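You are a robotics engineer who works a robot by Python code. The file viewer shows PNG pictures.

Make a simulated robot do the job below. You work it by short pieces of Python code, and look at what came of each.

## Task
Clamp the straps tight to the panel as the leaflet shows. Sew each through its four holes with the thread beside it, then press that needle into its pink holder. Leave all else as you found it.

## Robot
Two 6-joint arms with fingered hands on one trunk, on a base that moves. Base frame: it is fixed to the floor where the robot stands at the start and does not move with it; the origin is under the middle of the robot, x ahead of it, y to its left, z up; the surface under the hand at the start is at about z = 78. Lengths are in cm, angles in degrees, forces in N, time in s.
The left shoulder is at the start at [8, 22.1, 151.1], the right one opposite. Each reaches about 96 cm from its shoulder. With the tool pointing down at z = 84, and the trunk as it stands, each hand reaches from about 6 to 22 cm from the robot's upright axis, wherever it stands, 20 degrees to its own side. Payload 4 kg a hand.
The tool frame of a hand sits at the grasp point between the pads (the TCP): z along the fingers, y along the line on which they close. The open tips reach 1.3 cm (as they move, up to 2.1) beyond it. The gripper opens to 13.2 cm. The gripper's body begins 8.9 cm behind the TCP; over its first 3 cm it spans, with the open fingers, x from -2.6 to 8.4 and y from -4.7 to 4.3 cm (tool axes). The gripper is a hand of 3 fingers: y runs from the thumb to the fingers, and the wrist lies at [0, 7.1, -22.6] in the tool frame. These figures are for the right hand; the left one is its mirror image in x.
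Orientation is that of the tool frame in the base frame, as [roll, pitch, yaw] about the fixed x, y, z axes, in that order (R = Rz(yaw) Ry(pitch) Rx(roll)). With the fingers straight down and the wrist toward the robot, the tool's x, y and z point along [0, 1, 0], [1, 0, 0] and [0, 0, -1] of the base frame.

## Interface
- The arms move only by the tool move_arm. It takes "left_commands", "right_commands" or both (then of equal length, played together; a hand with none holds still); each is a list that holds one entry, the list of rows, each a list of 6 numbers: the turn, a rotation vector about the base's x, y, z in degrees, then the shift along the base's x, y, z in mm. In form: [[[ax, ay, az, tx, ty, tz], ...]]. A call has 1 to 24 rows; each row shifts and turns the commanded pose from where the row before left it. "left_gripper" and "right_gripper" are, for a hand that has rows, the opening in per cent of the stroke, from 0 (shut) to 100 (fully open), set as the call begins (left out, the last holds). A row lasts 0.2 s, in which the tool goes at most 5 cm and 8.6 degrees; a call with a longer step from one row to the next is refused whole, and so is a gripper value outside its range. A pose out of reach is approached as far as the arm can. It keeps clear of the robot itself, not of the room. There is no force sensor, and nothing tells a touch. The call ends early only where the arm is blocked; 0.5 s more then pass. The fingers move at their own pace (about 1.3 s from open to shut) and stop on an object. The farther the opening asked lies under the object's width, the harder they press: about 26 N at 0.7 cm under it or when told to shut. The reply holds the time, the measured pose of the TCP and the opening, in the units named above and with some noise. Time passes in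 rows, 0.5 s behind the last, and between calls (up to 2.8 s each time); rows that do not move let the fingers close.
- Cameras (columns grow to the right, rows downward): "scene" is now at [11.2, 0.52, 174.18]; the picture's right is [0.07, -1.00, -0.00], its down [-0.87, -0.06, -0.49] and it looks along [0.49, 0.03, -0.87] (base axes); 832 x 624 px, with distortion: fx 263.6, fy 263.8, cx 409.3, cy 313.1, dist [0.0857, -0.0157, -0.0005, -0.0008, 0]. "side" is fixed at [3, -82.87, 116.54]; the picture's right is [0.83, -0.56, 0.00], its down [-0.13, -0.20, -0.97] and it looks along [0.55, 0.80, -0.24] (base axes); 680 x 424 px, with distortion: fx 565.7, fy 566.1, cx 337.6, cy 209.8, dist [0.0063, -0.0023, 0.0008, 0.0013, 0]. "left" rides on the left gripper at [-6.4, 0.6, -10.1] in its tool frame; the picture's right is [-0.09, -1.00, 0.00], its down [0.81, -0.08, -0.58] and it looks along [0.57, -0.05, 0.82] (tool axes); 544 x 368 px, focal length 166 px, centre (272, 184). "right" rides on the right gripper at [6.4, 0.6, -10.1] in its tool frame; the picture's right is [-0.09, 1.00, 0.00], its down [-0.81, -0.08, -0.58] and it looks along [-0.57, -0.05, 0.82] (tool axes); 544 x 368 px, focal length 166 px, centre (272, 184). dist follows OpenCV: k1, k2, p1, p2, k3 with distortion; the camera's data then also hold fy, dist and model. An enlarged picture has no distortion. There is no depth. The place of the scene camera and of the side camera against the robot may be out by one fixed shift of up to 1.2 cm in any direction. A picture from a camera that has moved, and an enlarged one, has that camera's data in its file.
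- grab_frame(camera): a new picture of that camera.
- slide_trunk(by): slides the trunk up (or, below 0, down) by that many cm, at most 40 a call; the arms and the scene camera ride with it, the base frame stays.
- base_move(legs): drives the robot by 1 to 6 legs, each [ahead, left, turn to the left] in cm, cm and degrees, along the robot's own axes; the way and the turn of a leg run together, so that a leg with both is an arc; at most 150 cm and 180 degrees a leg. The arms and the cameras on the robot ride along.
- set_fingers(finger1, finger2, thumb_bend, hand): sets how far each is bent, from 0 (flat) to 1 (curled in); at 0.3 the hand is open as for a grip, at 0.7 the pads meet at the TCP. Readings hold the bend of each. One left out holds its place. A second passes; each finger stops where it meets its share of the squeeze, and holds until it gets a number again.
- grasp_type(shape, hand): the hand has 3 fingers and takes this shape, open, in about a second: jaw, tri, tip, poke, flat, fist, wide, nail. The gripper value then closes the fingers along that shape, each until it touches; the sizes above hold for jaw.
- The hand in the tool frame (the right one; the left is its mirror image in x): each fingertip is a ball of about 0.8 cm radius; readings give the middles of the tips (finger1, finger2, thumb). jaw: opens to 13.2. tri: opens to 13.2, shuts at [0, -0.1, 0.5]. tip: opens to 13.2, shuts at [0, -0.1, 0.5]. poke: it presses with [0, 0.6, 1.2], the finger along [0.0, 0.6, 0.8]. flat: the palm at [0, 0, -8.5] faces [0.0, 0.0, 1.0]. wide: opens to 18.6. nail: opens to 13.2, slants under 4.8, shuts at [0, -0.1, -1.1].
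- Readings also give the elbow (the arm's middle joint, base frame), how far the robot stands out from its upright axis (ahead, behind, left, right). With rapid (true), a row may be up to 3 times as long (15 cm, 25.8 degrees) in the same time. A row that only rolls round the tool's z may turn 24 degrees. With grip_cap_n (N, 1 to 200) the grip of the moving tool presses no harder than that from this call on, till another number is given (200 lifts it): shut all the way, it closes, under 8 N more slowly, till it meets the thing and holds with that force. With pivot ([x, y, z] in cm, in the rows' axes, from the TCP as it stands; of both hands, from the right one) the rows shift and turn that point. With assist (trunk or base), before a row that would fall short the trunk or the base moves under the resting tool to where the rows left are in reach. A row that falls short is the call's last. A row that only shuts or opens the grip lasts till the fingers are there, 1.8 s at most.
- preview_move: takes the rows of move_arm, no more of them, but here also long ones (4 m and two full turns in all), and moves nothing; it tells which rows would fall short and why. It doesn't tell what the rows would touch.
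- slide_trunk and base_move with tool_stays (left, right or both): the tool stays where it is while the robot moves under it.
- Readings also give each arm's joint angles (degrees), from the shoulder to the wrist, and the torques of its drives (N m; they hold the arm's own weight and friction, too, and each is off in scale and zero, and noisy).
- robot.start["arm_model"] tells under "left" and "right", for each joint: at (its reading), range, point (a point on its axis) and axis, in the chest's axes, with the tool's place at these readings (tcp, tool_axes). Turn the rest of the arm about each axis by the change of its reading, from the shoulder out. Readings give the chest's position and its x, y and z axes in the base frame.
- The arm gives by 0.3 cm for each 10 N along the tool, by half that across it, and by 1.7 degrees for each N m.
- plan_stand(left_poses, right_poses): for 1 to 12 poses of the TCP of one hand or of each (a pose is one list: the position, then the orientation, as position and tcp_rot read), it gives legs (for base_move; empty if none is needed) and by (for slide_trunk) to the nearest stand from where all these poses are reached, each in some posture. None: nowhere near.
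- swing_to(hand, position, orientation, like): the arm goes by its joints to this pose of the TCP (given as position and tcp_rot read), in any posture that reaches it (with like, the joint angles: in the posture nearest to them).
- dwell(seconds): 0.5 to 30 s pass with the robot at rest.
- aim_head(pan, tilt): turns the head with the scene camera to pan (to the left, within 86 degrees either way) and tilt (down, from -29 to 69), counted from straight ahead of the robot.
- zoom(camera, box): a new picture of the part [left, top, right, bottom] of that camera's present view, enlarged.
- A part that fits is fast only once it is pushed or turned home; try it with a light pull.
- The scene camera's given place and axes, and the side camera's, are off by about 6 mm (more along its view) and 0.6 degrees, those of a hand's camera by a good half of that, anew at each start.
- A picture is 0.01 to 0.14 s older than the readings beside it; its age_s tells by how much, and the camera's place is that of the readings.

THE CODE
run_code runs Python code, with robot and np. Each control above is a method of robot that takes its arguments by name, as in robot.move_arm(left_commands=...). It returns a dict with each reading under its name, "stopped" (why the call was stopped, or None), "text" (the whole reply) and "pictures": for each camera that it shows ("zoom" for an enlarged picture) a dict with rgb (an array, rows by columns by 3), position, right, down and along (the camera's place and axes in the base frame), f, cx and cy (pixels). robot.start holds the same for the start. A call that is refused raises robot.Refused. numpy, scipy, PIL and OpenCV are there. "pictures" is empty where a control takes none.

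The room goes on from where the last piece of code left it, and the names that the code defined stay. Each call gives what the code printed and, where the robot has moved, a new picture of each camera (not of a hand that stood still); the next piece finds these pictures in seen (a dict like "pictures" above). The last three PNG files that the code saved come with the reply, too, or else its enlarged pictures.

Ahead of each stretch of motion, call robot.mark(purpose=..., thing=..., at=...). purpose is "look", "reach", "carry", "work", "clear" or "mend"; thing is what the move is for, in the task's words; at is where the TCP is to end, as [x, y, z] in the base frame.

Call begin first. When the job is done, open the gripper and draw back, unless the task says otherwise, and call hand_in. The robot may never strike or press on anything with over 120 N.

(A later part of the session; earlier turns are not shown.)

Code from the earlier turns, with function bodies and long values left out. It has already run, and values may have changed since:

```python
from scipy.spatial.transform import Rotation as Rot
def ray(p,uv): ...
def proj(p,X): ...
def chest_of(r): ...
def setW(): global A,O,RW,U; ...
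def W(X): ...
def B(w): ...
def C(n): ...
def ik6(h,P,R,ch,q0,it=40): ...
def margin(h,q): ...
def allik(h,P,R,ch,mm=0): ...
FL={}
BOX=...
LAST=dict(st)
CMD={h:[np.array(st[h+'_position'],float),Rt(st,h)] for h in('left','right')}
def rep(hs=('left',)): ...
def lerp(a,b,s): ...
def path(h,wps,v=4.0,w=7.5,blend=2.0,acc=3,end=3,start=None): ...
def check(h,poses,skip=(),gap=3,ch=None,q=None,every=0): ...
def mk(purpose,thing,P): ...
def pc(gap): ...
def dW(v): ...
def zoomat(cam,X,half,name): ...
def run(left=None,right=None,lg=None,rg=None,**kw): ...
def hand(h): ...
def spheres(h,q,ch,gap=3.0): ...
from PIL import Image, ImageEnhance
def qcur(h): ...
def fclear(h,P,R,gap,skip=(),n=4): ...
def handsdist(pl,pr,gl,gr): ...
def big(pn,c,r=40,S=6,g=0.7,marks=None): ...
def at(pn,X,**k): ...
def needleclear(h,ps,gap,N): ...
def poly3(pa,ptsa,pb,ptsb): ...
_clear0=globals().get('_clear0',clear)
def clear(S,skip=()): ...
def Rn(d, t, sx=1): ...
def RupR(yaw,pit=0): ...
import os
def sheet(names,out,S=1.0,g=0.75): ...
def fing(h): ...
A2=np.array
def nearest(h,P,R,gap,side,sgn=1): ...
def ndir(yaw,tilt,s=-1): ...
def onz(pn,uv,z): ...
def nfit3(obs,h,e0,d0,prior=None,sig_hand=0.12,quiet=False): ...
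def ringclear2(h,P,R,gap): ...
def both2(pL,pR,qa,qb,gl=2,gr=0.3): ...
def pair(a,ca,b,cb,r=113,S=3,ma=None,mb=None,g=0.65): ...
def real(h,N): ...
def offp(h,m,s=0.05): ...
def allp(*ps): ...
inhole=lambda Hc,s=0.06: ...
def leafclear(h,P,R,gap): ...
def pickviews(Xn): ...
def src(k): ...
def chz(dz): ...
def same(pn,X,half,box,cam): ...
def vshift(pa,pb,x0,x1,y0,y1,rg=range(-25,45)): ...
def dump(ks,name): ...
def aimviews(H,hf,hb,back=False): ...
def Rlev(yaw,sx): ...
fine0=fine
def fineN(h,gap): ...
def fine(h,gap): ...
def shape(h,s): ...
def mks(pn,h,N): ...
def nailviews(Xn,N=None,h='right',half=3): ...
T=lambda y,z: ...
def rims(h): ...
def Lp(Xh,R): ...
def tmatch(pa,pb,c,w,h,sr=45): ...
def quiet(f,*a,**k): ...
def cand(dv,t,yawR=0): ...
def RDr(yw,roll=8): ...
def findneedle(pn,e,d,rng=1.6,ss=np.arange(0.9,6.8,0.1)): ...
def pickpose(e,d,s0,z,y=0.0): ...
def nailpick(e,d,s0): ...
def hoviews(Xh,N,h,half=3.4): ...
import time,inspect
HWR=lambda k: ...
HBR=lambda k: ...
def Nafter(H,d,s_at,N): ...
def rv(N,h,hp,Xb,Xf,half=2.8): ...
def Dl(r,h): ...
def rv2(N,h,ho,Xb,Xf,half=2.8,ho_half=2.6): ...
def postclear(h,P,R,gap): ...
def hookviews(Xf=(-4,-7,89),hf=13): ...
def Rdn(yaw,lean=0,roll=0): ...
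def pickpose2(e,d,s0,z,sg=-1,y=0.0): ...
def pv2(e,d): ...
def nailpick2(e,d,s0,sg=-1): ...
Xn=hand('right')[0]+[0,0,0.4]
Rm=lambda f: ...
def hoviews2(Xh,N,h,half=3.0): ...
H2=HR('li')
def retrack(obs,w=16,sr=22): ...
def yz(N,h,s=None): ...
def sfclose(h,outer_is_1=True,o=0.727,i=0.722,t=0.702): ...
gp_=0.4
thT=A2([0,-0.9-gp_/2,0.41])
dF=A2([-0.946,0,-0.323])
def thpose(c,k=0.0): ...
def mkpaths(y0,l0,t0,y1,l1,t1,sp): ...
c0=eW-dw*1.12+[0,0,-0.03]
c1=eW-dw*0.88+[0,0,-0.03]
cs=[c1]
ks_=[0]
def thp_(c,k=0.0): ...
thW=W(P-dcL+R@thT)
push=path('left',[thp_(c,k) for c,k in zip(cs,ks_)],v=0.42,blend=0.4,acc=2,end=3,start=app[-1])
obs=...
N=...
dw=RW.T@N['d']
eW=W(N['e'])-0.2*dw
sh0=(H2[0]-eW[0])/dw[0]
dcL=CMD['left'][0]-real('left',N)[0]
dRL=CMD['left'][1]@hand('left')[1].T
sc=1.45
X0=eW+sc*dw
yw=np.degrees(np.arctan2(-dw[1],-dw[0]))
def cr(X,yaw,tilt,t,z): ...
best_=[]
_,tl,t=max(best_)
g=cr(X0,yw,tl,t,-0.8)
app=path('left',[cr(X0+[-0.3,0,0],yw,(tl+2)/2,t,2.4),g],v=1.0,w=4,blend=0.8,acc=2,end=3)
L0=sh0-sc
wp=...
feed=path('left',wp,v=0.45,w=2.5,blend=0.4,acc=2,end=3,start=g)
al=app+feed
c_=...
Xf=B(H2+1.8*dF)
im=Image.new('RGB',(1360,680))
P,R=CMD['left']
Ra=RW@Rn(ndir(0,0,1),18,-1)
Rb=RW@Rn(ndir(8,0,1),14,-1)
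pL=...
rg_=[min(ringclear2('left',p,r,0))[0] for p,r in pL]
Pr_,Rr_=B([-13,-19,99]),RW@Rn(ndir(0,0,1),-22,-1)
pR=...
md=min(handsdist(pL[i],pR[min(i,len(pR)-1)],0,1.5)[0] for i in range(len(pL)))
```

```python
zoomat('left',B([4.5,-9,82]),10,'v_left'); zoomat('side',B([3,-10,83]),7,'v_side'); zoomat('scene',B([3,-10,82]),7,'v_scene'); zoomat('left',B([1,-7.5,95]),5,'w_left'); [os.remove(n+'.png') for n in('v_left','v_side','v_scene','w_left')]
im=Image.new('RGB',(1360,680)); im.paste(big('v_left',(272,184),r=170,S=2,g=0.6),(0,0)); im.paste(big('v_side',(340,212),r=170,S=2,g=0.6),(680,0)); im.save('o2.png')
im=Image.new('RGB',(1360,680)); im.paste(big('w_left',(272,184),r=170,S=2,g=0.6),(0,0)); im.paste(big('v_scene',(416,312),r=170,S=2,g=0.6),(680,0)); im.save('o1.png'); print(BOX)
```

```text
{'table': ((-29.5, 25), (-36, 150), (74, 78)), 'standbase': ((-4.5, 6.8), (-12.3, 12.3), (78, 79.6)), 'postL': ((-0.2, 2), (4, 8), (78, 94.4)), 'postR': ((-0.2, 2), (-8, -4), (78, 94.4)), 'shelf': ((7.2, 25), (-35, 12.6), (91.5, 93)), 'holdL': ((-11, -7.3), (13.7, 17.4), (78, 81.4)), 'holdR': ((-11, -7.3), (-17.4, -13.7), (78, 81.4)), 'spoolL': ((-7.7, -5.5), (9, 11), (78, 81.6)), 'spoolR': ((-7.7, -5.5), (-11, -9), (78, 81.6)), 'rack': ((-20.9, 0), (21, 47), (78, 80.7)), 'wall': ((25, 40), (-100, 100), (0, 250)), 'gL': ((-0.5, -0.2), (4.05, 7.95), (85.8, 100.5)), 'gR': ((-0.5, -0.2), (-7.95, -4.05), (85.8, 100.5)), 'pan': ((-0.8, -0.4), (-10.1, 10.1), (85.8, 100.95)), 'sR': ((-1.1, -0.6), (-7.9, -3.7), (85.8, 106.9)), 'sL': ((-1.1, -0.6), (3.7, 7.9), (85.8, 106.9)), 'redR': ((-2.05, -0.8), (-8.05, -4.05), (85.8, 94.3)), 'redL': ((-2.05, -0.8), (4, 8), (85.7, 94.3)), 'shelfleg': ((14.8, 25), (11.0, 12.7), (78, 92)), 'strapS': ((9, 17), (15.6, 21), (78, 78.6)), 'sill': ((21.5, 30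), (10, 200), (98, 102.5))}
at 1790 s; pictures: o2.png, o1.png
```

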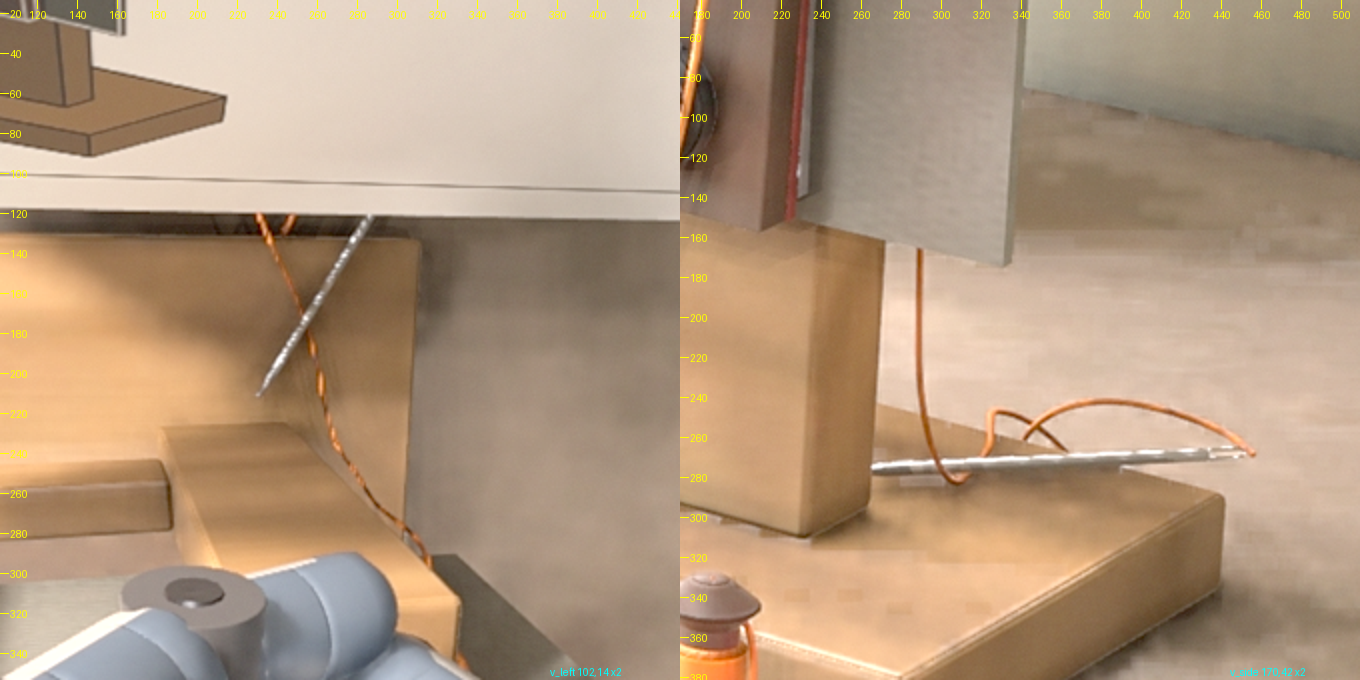

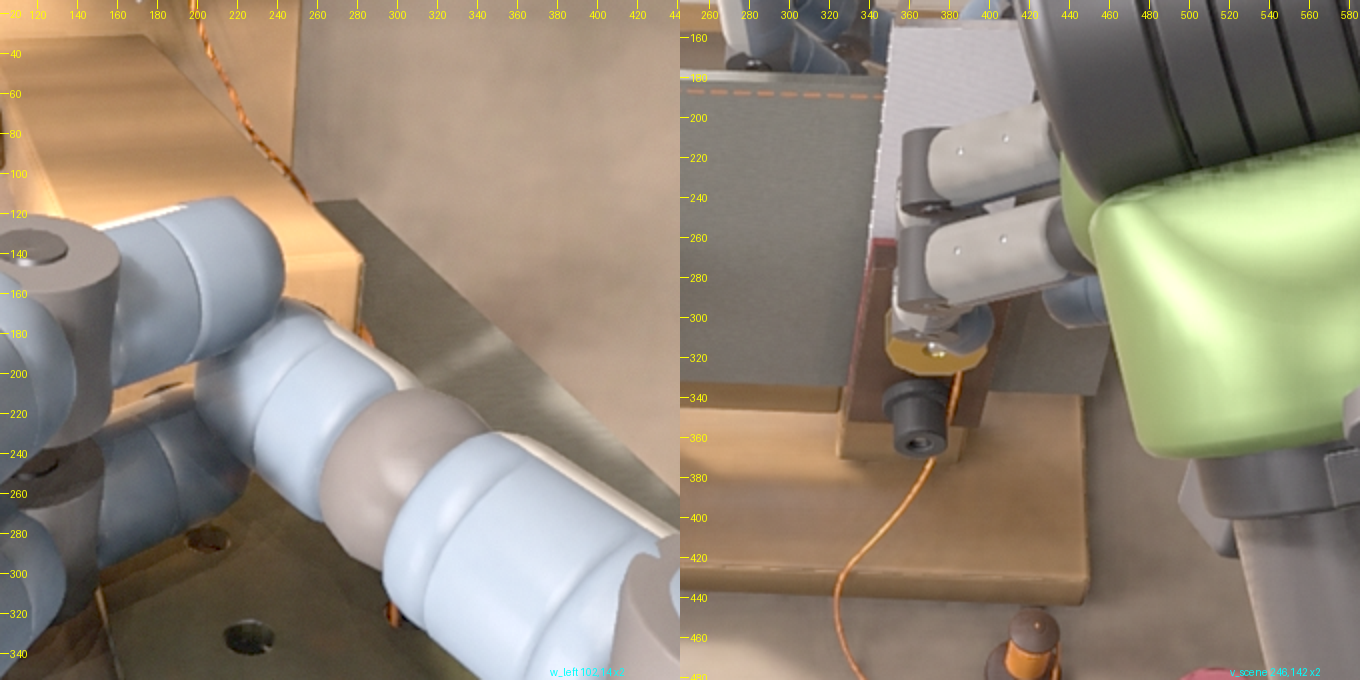

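```python
zoomat('left',B([3,-9,82]),7,'v_left'); zoomat('side',B([3,-9.5,82.5]),5,'v_side'); zoomat('right',B([2,-9,82]),7,'v_right'); [os.remove(n+'.png') for n in('v_left','v_side','v_right')]
im=Image.new('RGB',(1360,680)); im.paste(big('v_left',(272,184),r=170,S=2,g=0.6,marks=[np.array([B(x) for x in([2,-8,79.6],[2,-4,79.6],[6.8,-12.3,79.6],[2,-8,94.4],[-0.45,-10.1,85.8])])]),(0,0)); im.paste(big('v_side',(340,212),r=170,S=2,g=0.6,marks=[np.array([B(x) for x in([2,-8,79.6],[-0.2,-8,79.6],[6.8,-12.3,79.6],[-0.8,-10.1,85.8])])]),(680,0)); im.save('o2.png')
big('v_right',(272,184),r=170,S=2,g=0.6).save('o1.png'); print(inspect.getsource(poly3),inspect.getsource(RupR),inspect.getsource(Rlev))
```

```text
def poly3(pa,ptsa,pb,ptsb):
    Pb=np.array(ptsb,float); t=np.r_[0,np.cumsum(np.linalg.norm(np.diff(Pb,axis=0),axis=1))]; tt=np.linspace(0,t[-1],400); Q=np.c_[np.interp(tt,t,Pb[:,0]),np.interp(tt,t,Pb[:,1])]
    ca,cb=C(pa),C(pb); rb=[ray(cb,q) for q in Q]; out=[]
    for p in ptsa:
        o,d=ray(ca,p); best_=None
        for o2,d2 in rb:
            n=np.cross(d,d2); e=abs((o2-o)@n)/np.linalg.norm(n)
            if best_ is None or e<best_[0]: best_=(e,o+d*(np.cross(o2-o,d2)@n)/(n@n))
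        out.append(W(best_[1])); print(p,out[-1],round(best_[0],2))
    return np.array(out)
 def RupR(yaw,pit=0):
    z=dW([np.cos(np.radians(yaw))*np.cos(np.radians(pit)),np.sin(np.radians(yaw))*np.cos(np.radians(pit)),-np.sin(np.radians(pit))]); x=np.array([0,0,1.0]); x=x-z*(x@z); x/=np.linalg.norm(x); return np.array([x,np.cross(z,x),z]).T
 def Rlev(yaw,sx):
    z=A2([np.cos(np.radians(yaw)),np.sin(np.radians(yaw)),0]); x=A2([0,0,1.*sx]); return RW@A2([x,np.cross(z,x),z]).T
at 1794 s; pictures: o2.png, o1.png
```

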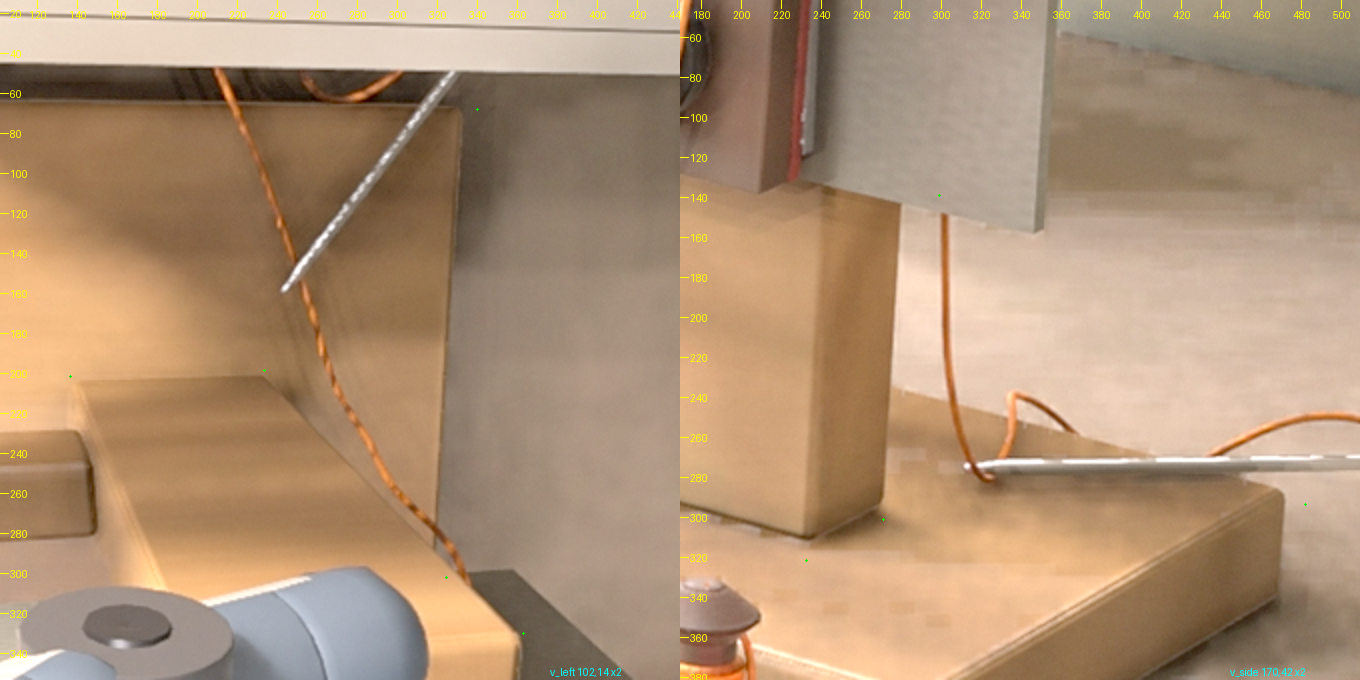

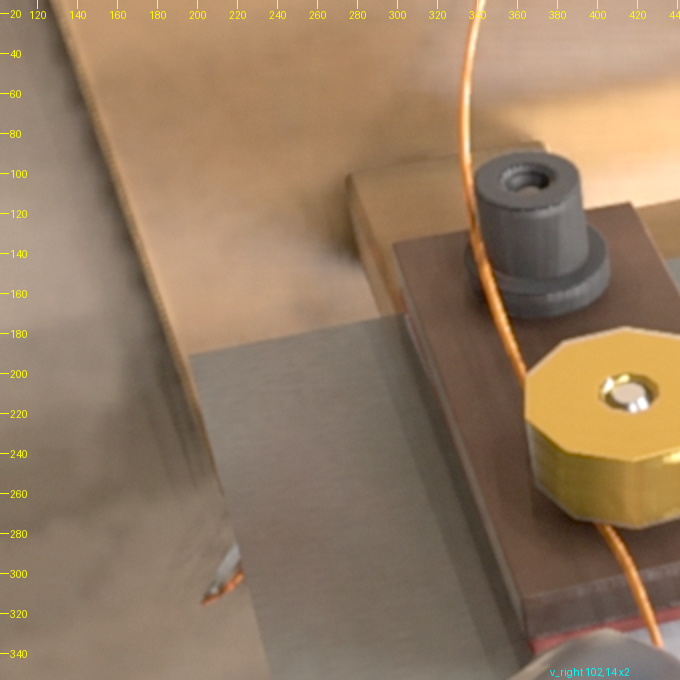

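```python
import time, inspect
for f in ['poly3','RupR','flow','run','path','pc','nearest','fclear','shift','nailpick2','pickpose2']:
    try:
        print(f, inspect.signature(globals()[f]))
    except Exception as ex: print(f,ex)
print(type(LAST), CMD.keys() if hasattr(CMD,'keys') else CMD)
from PIL import Image
for c in ['side','scene','left','right']:
    r=robot.grab_frame(camera=c)
    p=r['pictures'][c]
    globals()['g_'+c]=p
ims=[Image.fromarray(globals()['g_'+c]['rgb'].astype('uint8')) for c in ['side','scene','left','right']]
Wd=832+680; Hh=624+424
im=Image.new('RGB',(Wd,Hh))
im.paste(ims[1],(0,0)); im.paste(ims[0],(832,0)); im.paste(ims[2],(0,630)); im.paste(ims[3],(560,630))
im.save('all.png')
```

```text
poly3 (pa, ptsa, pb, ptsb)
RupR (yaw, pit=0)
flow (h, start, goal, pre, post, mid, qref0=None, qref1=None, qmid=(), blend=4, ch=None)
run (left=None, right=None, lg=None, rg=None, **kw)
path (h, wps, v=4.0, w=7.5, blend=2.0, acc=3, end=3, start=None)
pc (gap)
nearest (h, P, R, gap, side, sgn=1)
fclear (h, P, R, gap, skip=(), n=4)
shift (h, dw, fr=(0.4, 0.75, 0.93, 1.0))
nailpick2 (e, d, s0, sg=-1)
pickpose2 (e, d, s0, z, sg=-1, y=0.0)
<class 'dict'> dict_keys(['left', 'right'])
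at 1797 s; pictures: all.png
```

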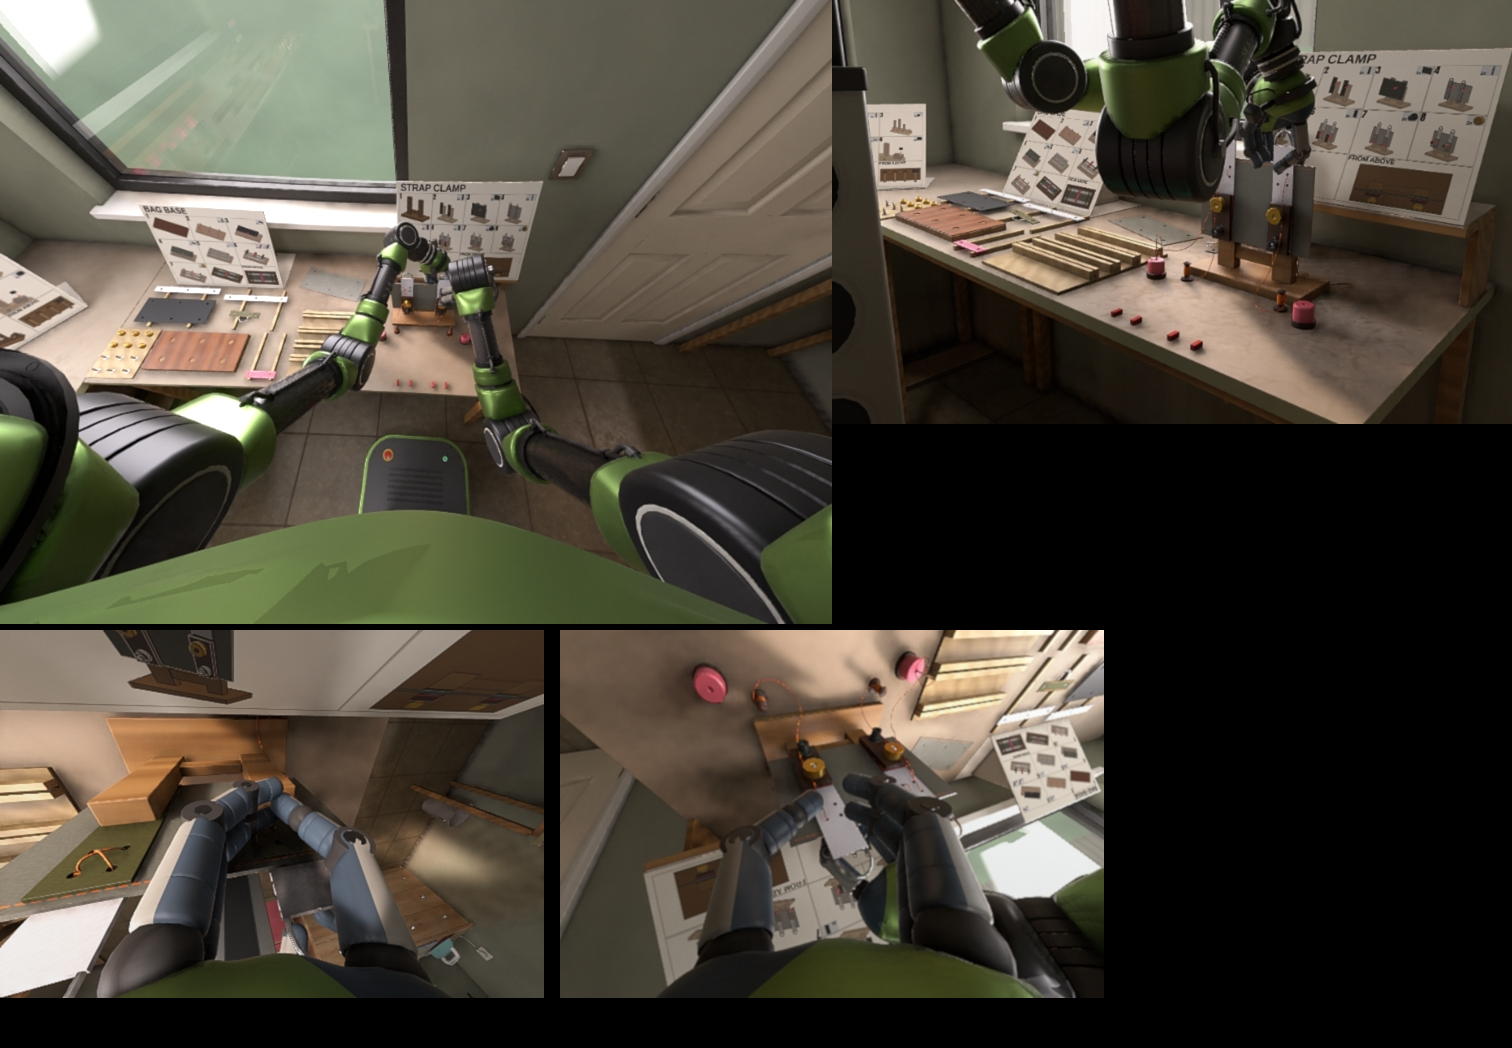

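```python
zoomat('side',B([3,-10,84]),9,'v_side')
zoomat('left',B([4,-9,81]),9,'v_left')
```

```text
at 1800 s; pictures: v_side.png, v_left.png
```

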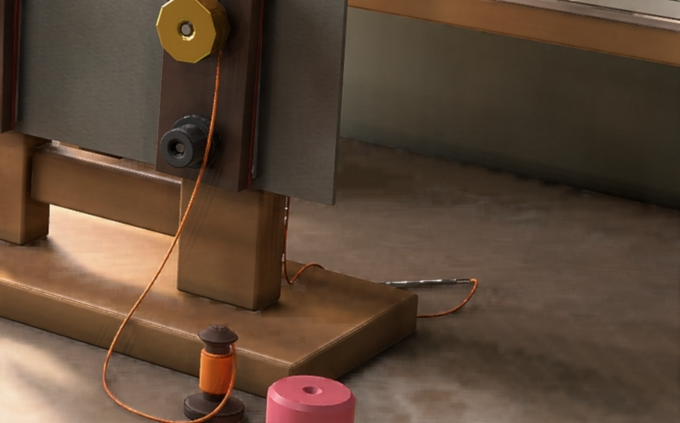

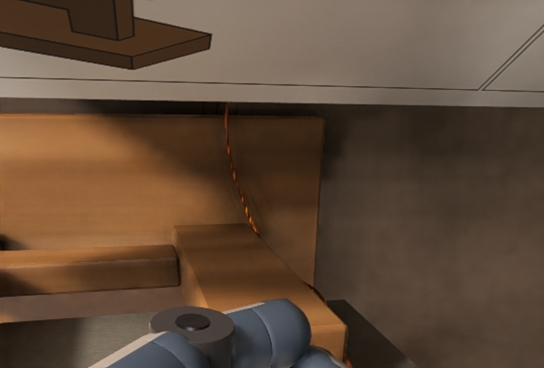

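```python
p=zoomat('side',B([9,-11,79]),4,'v_s2')
for uv in [(472,282),(385,284),(478,283),(470,298),(450,311),(420,316)]:
    print(uv,onz('v_side',uv,78.18).round(2))
print('base corner top',proj(C('v_side'),B([6.8,-12.3,79.6])),'bottom',proj(C('v_side'),B([6.8,-12.3,78.05])), 'obs (417,294),(416,333)')
print('front corner top',proj(C('v_side'),B([-4.5,-12.3,79.6])),'obs (297,365)')
for uv in [(290,283),(300,273),(315,265),(325,268)]: print(uv,onz('v_side',uv,79.7).round(2))
for uv in [(260,235),(243,200),(232,165),(226,125),(227,105)]: print('L',uv,onz('v_left',uv,79.7).round(2))
print('L base corner',onz('v_left',(323,117),79.6))
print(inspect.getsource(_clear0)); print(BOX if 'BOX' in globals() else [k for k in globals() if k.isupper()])
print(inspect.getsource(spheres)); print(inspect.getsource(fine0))
```

```text
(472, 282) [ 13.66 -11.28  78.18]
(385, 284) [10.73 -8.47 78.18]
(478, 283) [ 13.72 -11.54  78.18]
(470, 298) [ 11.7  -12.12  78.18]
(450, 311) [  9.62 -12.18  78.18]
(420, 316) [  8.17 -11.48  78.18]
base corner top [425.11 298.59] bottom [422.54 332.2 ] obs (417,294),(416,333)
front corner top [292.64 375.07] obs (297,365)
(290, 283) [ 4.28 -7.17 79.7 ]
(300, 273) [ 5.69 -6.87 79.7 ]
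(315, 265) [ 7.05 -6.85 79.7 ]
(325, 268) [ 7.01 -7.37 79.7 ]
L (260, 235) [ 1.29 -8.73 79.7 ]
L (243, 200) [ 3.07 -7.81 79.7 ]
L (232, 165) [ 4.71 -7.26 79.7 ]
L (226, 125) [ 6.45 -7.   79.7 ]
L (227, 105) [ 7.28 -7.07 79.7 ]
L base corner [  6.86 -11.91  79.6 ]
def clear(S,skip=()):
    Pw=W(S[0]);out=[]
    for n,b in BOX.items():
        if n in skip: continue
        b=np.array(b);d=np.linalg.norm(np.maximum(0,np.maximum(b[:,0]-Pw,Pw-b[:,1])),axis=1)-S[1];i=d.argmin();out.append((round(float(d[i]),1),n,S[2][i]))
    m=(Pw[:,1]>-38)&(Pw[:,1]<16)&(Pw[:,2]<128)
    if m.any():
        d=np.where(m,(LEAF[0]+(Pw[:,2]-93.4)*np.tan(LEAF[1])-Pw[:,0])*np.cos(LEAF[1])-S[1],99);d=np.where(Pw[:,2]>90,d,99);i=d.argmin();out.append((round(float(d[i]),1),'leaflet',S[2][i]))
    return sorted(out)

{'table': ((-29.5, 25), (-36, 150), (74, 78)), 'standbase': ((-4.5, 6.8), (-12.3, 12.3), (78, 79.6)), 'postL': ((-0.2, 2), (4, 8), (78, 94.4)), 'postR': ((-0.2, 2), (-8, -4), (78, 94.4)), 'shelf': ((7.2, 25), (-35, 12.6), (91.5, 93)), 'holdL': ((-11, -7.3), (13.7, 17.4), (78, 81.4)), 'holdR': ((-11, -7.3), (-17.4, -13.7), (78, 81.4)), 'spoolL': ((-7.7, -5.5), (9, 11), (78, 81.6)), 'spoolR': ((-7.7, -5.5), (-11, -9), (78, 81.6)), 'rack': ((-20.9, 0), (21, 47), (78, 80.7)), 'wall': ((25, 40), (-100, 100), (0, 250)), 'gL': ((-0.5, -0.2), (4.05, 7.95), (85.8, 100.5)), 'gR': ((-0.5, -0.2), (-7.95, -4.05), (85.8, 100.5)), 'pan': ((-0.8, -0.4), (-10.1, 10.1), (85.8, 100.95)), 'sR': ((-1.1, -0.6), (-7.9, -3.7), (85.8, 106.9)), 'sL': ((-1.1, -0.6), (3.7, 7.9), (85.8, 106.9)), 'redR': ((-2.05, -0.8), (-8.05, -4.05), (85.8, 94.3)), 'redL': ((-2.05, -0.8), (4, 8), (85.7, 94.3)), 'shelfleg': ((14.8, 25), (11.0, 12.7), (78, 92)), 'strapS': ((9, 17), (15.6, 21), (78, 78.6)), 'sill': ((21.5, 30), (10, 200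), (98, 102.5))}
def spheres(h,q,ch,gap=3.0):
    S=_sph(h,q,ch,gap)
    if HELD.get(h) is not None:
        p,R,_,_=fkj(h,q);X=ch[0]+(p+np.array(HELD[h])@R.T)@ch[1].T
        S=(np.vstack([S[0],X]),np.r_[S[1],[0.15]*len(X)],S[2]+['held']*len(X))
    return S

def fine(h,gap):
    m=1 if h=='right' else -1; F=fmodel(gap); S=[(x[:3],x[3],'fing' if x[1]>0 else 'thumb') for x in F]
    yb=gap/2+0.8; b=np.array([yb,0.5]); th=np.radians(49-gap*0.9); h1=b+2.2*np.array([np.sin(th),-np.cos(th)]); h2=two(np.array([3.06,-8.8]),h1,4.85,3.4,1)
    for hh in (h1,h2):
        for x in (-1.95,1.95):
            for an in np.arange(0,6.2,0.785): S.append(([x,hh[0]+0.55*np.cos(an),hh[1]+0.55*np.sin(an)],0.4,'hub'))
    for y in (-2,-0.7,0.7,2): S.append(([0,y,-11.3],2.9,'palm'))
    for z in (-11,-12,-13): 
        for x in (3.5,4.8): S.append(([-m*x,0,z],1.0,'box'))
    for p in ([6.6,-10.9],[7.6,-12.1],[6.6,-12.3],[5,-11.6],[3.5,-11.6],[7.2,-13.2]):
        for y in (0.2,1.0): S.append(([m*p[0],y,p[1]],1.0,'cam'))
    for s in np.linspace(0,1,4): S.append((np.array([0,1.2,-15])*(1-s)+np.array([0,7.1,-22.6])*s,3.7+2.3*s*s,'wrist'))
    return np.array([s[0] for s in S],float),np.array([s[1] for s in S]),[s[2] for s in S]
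at 1803 s; pictures: v_s2.png
```

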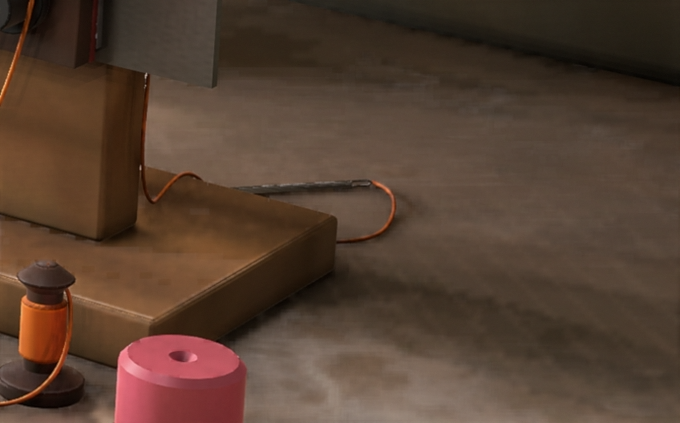

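```python
BOX['legR']=((7.2,25),(-33,-28),(78,92))
ch=chest_of(LAST); q0=qcur('right'); print(q0.round())
for yaw,pit,Pw in [(30,30,(10.3,-12.2,80)),(40,30,(10.3,-12.2,80)),(50,25,(3,-17,83)),(60,15,(1.5,-9,82.5)),(75,10,(1.7,-8.8,82.5)),(90,10,(1.8,-8.8,82.5))]:
    R=RupR(yaw,pit); P=B(Pw)
    s=allik('right',P,R,ch)
    print(yaw,pit,[q.round() for q in s][:4]); print('   ',fclear('right',P,R,1.5,n=5))
    if len(s):
        q=min(s,key=lambda q:np.abs(q-q0).sum()); print('   arm',clear(spheres('right',q,ch,1.5))[:4])
```

```text
[ -19.    8.  114.  -26. -110.  -79.]
30 30 []
    [(-0.3, 'leaflet', 'cam'), (-0.1, 'table', 'fing'), (0.5, 'standbase', 'thumb'), (0.7, 'shelf', 'cam'), (2.2, 'postR', 'thumb')]
40 30 []
    [(-0.9, 'leaflet', 'cam'), (-0.1, 'table', 'fing'), (0.0, 'shelf', 'cam'), (0.4, 'standbase', 'thumb'), (1.3, 'legR', 'wrist')]
50 25 []
    [(2.9, 'table', 'fing'), (3.8, 'standbase', 'thumb'), (4.2, 'holdR', 'thumb'), (4.2, 'leaflet', 'wrist'), (5.0, 'legR', 'fing')]
60 15 []
    [(-0.9, 'postR', 'thumb'), (0.7, 'standbase', 'hub'), (1.0, 'spoolR', 'thumb'), (1.4, 'holdR', 'palm'), (1.7, 'table', 'box')]
75 10 []
    [(-1.6, 'legR', 'wrist'), (-0.9, 'postR', 'thumb'), (0.7, 'shelf', 'wrist'), (0.7, 'standbase', 'hub'), (0.7, 'table', 'box')]
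90 10 []
    [(-6.0, 'legR', 'wrist'), (-0.9, 'shelf', 'wrist'), (-0.5, 'postR', 'thumb'), (0.7, 'standbase', 'hub'), (0.7, 'table', 'box')]
at 1803 s; pictures: none, as the robot has not moved
```

```python
print(ch[0], W(ch[0]))
def Rgen(yaw,pit,roll): return RupR(yaw,pit)@Rot.from_euler('z',roll,degrees=True).as_matrix()
def tipsJ(gap): 
    yb=gap/2+0.8
    return np.array([[1.2,yb,0.5],[-1.2,yb,0.5],[0,-yb-0.05,0.4]])
res=[]
for yaw in (10,25,40,55,70):
  for pit in (30,40,50,60):
    for roll in range(-180,180,30):
        R=Rgen(yaw,pit,roll); T=tipsJ(0.1)@R.T; i=T[:,2].argmin(); P=B([10.3,-12.2,78.87])-T[i]
        c=[x for x in fclear('right',P,R,0.1,n=6) if not(x[1]=='table' and x[2] in('fing','thumb') and x[0]>-0.15)]
        if c[0][0]<0.4: continue
        for dz in (0,-8,-16):
            c2=(ch[0]+[0,0,dz],ch[1]); s=allik('right',P,R,c2,5)
            for q in s:
                ca=[x for x in clear(spheres('right',q,c2,0.1)) if x[2] not in('fing','thumb','finger','hand')]
                res.append((yaw,pit,roll,dz,i,c[0],q.round(),round(margin('right',q)),ca[:1]))
            if s: break
for r in res: print(r)
```

```text
[ 11.49 -23.81 145.83] [-60.77   0.4  145.83]
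(25, 30, -150, 0, np.int64(0), (0.9, 'standbase', 'hub'), array([ -8.,  20.,  45., -50., -30., -22.]), 43, [(-0.0, 'table', 'cam')])
(25, 30, -150, 0, np.int64(0), (0.9, 'standbase', 'hub'), array([ -8.,  20.,  45., 130.,  30., 158.]), 14, [(-0.0, 'table', 'cam')])
(40, 30, -150, 0, np.int64(0), (0.8, 'standbase', 'hub'), array([ -2.,  23.,  40., -27., -17., -57.]), 38, [(-0.0, 'table', 'cam')])
(40, 30, -150, 0, np.int64(0), (0.8, 'standbase', 'hub'), array([ -2.,  23.,  40., 153.,  17., 123.]), 11, [(-0.0, 'table', 'cam')])
(55, 30, -150, 0, np.int64(0), (0.7, 'shelf', 'box'), array([   3.,   32.,   24.,   42.,  -11., -138.]), 22, [(-0.0, 'table', 'cam')])
(55, 30, -150, 0, np.int64(0), (0.7, 'shelf', 'box'), array([   3.,   32.,   24., -138.,   11.,   42.]), 22, [(-0.0, 'table', 'cam')])
at 1803 s; pictures: none, as the robot has not moved
```

```python
def iks(h,P,R,c2,mm=5):
    out=[]
    for s0_ in ([0,25,70,20,-70,0],[0,25,70,-90,-70,60],[0,25,70,90,-70,-60],[0,25,50,0,-30,-90],[0,25,70,90,-90,-150],[0,25,70,-90,-90,150]):
        q,e=ik6(h,P,R,c2,np.array(s0_,float))
        if e>0.05 or q[2]<0: continue
        for qq in(q,np.r_[q[:3],q[3]+180,-q[4]-2*FL[h],q[5]+180]):
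            qq=qq.copy();qq[[3,4,5]]=(qq[[3,4,5]]+180)%360-180
            qq,e=ik6(h,P,R,c2,qq,10)
            if e<0.05 and margin(h,qq)>mm and not any(np.abs(qq-o).max()<3 for o in out): out.append(qq)
        if out: break
    return out
for yaw in (10,20,30,45):
  for pit in (25,35,45,55):
    for roll in range(-180,180,30):
        R=Rgen(yaw,pit,roll); T=tipsJ(0.1)@R.T; i=T[:,2].argmin(); P=B([10.3,-12.2,78.87])-T[i]
        c=[x for x in fclear('right',P,R,0.1,n=6) if not(x[1]=='table' and x[2] in('fing','thumb') and x[0]>-0.15)]
        if c[0][0]<0.0: continue
        o=None
        for dz in (0,-8,-16):
            c2=(ch[0]+[0,0,dz],ch[1]); s=iks('right',P,R,c2)
            if s: o=(dz,[q.round().tolist() for q in s]); break
        print(yaw,pit,roll,int(i),c[:2],o)
```

```text
20 25 0 1 [(0.1, 'pan', 'palm'), (0.6, 'standbase', 'thumb')] (-8, [[4.0, 18.0, 55.0, 77.0, -63.0, 7.0]])
20 35 -150 0 [(0.9, 'leaflet', 'box'), (0.9, 'pan', 'wrist')] (0, [[-10.0, 21.0, 46.0, -47.0, -40.0, -23.0], [-10.0, 21.0, 46.0, 133.0, 40.0, 157.0]])
30 25 0 1 [(0.5, 'leaflet', 'cam'), (0.5, 'standbase', 'thumb')] (-8, [[7.0, 24.0, 46.0, 75.0, -74.0, 0.0]])
30 35 -120 2 [(1.1, 'pan', 'wrist'), (1.6, 'standbase', 'thumb')] (0, [[-7.0, 23.0, 47.0, -14.0, -46.0, -37.0]])
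45 35 -120 2 [(1.3, 'standbase', 'hub'), (1.5, 'shelf', 'box')] (0, [[-2.0, 26.0, 42.0, -2.0, -42.0, -62.0]])
at 1803 s; pictures: none, as the robot has not moved
```

```python
zoomat('left',B([0.5,-7,97]),4.2,'v_l2')
zoomat('scene',B([1,-7,97]),6,'v_sc')
zoomat('right',B([0,-8,97]),6,'v_r2')
zoomat('side',B([1,-8,97]),6,'v_s3')
nm=['v_l2','v_sc','v_r2','v_s3']; [os.remove(n+'.png') for n in nm]; sheet(nm,'o1.png',g=0.55)
for k in ['uo','ui','li','lo']: print(k,proj(C('v_l2'),HBR(k)) if np.abs(HBR(k)[0])>5 else proj(C('v_l2'),B(HBR(k))))
for Pw in [(2,-8,94.4),(-0.2,-8,94.4),(2,-4,94.4)]: print(Pw,proj(C('v_l2'),B(Pw)))
P,R=hand('left'); print(W(P),RW.T@R)
```

```text
uo [295.34 271.95]
ui [210.27 283.65]
li [189.96 231.03]
lo [266.43 221.99]
(2, -8, 94.4) [277.86  78.08]
(-0.2, -8, 94.4) [270.01 153.21]
(2, -4, 94.4) [123.12  89.88]
[ 1.94 -5.13 97.89] [[-1.    0.07  0.06]
 [ 0.05  0.97 -0.25]
 [-0.08 -0.24 -0.97]]
at 1807 s; pictures: o1.png
```

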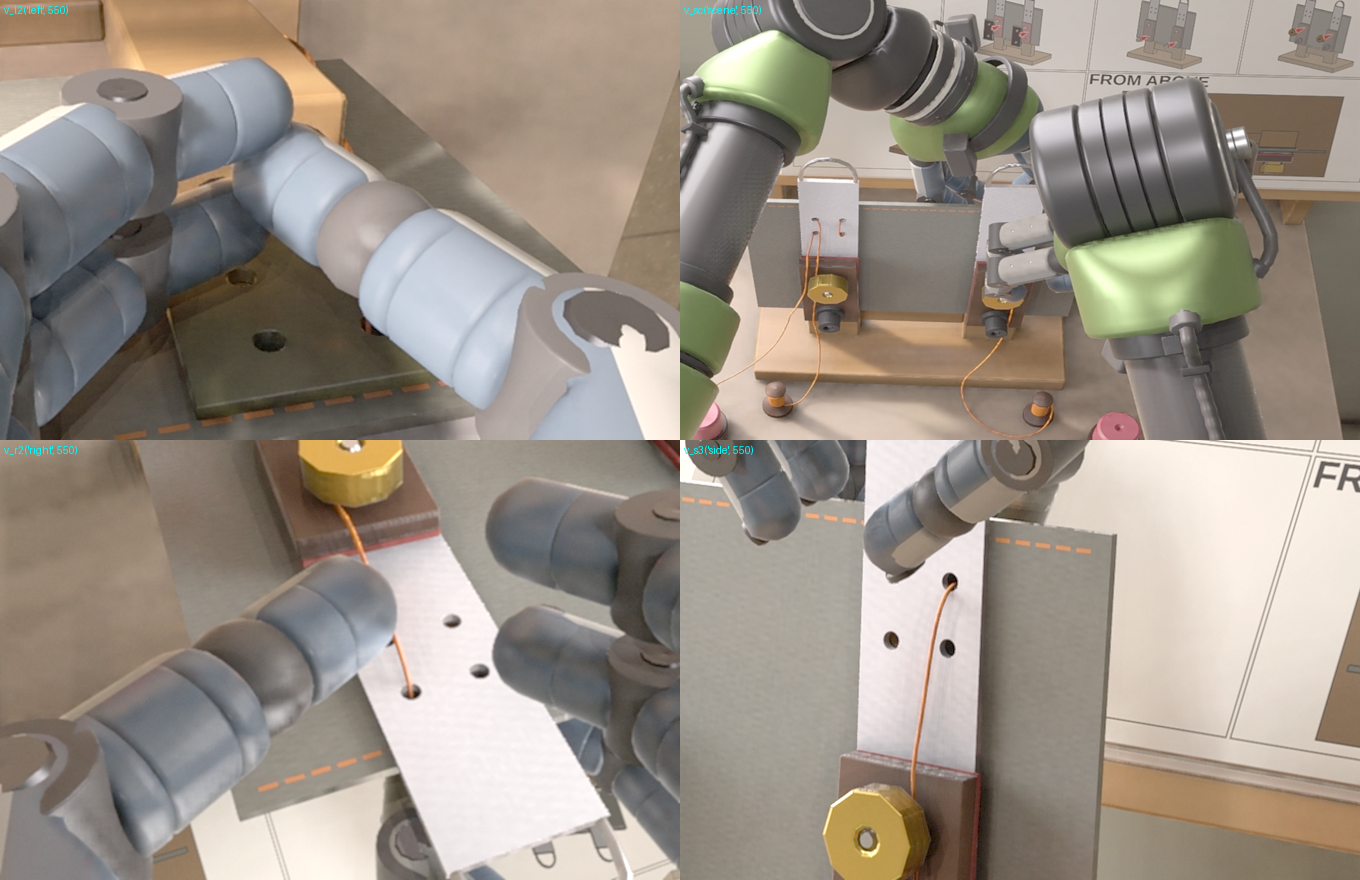

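```python
o,d=ray(C('v_l2'),(276,121)); print('edge pt',onz('v_l2',(276,121),94.45))
fing('left')
Xc=np.array([0.6,-0.03,0.46])
def RLp(psi,lean,t):
    return RW@Rot.from_euler('y',lean,degrees=True).as_matrix()@Rot.from_euler('x',-t,degrees=True).as_matrix()@Rot.from_euler('z',-psi,degrees=True).as_matrix()@np.array([[-1,0,0],[0,1,0],[0,0,-1.]])
qL=qcur('left')
for psi in (20,30,40):
  for lean in (8,15,22):
    for t in (5,15):
        R=RLp(psi,lean,t); P=B([0.85,-7.65,95.8])-R@Xc
        q,e=ik6('left',P,R,ch,qL)
        tp=W(P+np.array([[1.2,.53,.5],[0,-.58,.4]])@R.T)
        print(psi,lean,t,'a tips',tp[:,0].round(2),'shut',fclear('left',P,R,-0.5,n=2),'open',fclear('left',P,R,1.2,n=1),'leaf',[c for c in fclear('left',P,R,1,n=30) if c[1]=='leaflet'][0][0],q.round(),round(e,2))
```

```text
edge pt [ 0.8  -8.05 94.45]
left t 1782.2 [[-1.19, 0.35, 0.56], [1.15, 0.34, 0.48], [0.02, -0.58, 0.43]] D 0.92
20 8 5 a tips [0.47 1.24] shut [(-0.4, 'sR', 'box'), (-0.2, 'gR', 'fing')] open [(-0.4, 'sR', 'box')] leaf 3.4 [-20.  47.  40.  47. -92.  92.] 0.0
20 8 15 a tips [0.45 1.26] shut [(-0.7, 'sR', 'box'), (-0.2, 'gR', 'fing')] open [(-0.7, 'sR', 'box')] leaf 3.3 [-17.  44.  43.  57. -92.  88.] 0.0
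20 15 5 a tips [0.46 1.24] shut [(-0.2, 'gR', 'fing'), (0.0, 'pan', 'fing')] open [(0.0, 'sR', 'box')] leaf 1.6 [-19.  55.  24.  49. -91.  90.] 0.52
20 15 15 a tips [0.43 1.28] shut [(-0.4, 'sR', 'box'), (-0.2, 'gR', 'fing')] open [(-0.4, 'sR', 'box')] leaf 1.6 [-16.  55.  20.  58. -90.  83.] 0.0
20 22 5 a tips [0.47 1.24] shut [(-0.2, 'gR', 'fing'), (-0.1, 'leaflet', 'cam')] open [(-0.1, 'leaflet', 'cam')] leaf -0.1 [-18.  59.  15.  50. -94.  90.] 4.74
20 22 15 a tips [0.42 1.29] shut [(-0.2, 'gR', 'fing'), (-0.1, 'leaflet', 'cam')] open [(-0.1, 'leaflet', 'cam')] leaf -0.1 [-15.  57.  15.  59. -93.  86.] 3.87
30 8 5 a tips [0.6  1.11] shut [(-0.5, 'sR', 'box'), (-0.2, 'pan', 'thumb')] open [(-0.5, 'sR', 'box')] leaf 3.4 [-20.  52.  31.  47. -95.  81.] 0.0
30 8 15 a tips [0.58 1.13] shut [(-0.6, 'pan', 'thumb'), (-0.4, 'sR', 'box')] open [(-0.4, 'pan', 'thumb')] leaf 3.3 [-17.  48.  36.  56. -96.  78.] 0.0
30 15 5 a tips [0.59 1.12] shut [(-0.1, 'gR', 'fing'), (0.1, 'pan', 'fing')] open [(0.1, 'pan', 'thumb')] leaf 2.0 [-19.  60.  14.  48. -95.  78.] 3.24
30 15 15 a tips [0.56 1.15] shut [(-0.1, 'gR', 'fing'), (0.0, 'pan', 'thumb')] open [(-0.0, 'postR', 'fing')] leaf 2.1 [-16.  61.   8.  56. -93.  70.] 2.14
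30 22 5 a tips [0.59 1.12] shut [(-0.1, 'gR', 'fing'), (-0.1, 'postR', 'fing')] open [(0.1, 'postR', 'fing')] leaf 0.2 [ -19.   59.   15.   49. -100.   82.] 5.93
30 22 15 a tips [0.54 1.17] shut [(-0.1, 'gR', 'fing'), (-0.1, 'leaflet', 'wrist')] open [(-0.1, 'leaflet', 'wrist')] leaf -0.1 [-16.  58.  15.  58. -99.  78.] 5.07
40 8 5 a tips [0.74 0.97] shut [(-0.7, 'pan', 'thumb'), (-0.6, 'sR', 'box')] open [(-0.7, 'pan', 'thumb')] leaf 3.2 [-20.  62.  10.  45. -94.  66.] 0.13
40 8 15 a tips [0.72 0.99] shut [(-0.9, 'pan', 'thumb'), (-0.5, 'sR', 'palm')] open [(-0.9, 'pan', 'thumb')] leaf 3.1 [-17.  53.  26.  53. -99.  66.] 0.0
40 15 5 a tips [0.73 0.99] shut [(-0.5, 'pan', 'thumb'), (0.1, 'gR', 'fing')] open [(-0.4, 'pan', 'thumb')] leaf 2.1 [ -20.   60.   15.   46. -101.   71.] 4.45
40 15 15 a tips [0.69 1.02] shut [(-0.5, 'pan', 'thumb'), (0.1, 'gR', 'fing')] open [(-0.5, 'pan', 'thumb')] leaf 1.7 [ -17.   53.   25.   55. -104.   70.] 2.73
40 22 5 a tips [0.72 1.  ] shut [(-0.8, 'leaflet', 'wrist'), (0.0, 'pan', 'thumb')] open [(-0.8, 'leaflet', 'wrist')] leaf -0.8 [ -19.   59.   15.   48. -107.   74.] 7.09
40 22 15 a tips [0.66 1.05] shut [(-1.0, 'leaflet', 'wrist'), (0.0, 'gR', 'fing')] open [(-1.0, 'leaflet', 'wrist')] leaf -1.0 [ -16.   58.   15.   56. -106.   70.] 6.21
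at 1807 s; pictures: none, as the robot has not moved
```

```python
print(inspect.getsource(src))
hits=[]
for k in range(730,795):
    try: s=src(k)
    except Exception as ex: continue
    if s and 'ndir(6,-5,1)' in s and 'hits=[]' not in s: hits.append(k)
print(hits)
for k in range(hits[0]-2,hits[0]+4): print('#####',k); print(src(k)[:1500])
```

```text
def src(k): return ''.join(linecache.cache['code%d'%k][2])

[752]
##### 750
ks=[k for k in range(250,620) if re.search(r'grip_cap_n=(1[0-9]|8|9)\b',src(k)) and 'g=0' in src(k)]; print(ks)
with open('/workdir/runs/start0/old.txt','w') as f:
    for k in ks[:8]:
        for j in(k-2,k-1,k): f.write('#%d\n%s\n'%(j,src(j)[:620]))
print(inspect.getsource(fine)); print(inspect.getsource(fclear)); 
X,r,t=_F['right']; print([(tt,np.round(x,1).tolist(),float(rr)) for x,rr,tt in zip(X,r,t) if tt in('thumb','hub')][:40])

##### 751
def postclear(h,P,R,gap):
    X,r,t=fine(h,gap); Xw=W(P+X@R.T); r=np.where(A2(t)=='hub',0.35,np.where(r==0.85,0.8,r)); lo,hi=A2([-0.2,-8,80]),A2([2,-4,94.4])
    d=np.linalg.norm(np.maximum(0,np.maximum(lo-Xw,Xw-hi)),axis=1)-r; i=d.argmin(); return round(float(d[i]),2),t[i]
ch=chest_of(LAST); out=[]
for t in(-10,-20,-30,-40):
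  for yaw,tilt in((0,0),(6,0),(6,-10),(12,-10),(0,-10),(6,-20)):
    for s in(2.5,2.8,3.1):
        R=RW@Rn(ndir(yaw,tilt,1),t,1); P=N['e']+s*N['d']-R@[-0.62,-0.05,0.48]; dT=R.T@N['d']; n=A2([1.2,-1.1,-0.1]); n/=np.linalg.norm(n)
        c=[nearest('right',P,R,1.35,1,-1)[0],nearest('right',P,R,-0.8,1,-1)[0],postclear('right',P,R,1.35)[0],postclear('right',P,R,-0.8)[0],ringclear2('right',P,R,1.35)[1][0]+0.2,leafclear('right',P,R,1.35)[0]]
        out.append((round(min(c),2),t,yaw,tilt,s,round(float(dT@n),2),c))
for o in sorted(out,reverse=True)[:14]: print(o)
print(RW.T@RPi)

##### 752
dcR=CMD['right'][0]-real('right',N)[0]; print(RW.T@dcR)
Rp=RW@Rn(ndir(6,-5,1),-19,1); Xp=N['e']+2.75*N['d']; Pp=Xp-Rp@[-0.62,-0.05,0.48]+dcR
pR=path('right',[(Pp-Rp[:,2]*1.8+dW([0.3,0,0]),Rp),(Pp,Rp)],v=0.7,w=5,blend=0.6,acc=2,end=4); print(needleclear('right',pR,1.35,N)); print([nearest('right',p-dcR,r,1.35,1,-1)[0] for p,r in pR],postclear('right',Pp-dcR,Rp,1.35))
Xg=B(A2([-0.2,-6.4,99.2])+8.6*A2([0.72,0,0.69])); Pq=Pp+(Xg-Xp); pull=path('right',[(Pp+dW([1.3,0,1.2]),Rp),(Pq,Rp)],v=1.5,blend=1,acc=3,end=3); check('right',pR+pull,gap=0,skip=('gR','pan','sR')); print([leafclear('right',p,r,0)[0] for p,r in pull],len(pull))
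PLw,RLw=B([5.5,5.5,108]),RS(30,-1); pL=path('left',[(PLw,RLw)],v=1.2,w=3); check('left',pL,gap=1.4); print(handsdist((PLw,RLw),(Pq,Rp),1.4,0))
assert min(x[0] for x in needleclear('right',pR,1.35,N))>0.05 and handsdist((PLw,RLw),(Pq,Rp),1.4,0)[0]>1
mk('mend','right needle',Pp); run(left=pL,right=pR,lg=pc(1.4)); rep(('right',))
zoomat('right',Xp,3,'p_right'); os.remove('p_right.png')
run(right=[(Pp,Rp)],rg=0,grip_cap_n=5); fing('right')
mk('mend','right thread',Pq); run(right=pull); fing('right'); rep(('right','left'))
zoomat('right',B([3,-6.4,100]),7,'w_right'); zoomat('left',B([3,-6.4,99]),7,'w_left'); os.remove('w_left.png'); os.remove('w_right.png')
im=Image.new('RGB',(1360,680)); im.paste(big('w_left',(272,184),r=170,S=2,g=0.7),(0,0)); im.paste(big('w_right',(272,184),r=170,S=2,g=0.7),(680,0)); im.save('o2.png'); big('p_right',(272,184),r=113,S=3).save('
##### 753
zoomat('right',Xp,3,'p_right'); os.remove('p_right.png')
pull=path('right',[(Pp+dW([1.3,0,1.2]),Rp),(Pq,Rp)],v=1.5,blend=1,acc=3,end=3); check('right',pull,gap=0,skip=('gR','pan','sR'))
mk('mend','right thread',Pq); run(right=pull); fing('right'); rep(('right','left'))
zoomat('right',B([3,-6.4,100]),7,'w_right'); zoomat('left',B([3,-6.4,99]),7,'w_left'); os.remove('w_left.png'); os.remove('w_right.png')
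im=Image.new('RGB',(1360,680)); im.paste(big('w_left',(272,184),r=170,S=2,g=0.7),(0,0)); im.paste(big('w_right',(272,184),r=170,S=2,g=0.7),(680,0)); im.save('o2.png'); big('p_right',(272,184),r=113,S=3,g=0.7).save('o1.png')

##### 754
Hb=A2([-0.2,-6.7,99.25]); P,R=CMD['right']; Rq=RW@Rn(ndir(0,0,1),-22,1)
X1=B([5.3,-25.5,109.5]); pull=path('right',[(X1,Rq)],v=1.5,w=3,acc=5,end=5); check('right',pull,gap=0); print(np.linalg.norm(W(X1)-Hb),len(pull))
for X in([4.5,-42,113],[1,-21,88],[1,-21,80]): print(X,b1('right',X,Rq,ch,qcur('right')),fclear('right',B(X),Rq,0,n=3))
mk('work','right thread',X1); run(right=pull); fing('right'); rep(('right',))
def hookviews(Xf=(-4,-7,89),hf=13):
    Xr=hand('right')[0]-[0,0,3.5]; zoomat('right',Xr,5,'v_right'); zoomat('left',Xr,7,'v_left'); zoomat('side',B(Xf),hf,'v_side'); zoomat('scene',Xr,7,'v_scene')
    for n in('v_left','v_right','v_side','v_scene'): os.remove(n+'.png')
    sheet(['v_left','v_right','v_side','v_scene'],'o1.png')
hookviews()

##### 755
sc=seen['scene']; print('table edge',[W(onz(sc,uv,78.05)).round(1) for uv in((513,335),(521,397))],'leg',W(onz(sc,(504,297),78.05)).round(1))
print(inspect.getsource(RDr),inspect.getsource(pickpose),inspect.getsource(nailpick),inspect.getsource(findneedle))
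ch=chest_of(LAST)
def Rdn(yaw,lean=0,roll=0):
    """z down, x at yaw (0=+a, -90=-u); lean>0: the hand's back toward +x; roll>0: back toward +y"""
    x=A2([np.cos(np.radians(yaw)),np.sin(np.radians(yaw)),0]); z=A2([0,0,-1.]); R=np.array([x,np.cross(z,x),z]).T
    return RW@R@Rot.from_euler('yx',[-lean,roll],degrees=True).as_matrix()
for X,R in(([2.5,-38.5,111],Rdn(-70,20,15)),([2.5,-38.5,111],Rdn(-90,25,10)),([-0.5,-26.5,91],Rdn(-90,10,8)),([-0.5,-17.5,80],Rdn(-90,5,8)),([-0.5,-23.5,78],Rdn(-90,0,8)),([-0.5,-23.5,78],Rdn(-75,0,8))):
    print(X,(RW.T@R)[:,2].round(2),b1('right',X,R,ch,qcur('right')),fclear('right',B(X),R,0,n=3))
at 1807 s; pictures: none, as the robot has not moved
```

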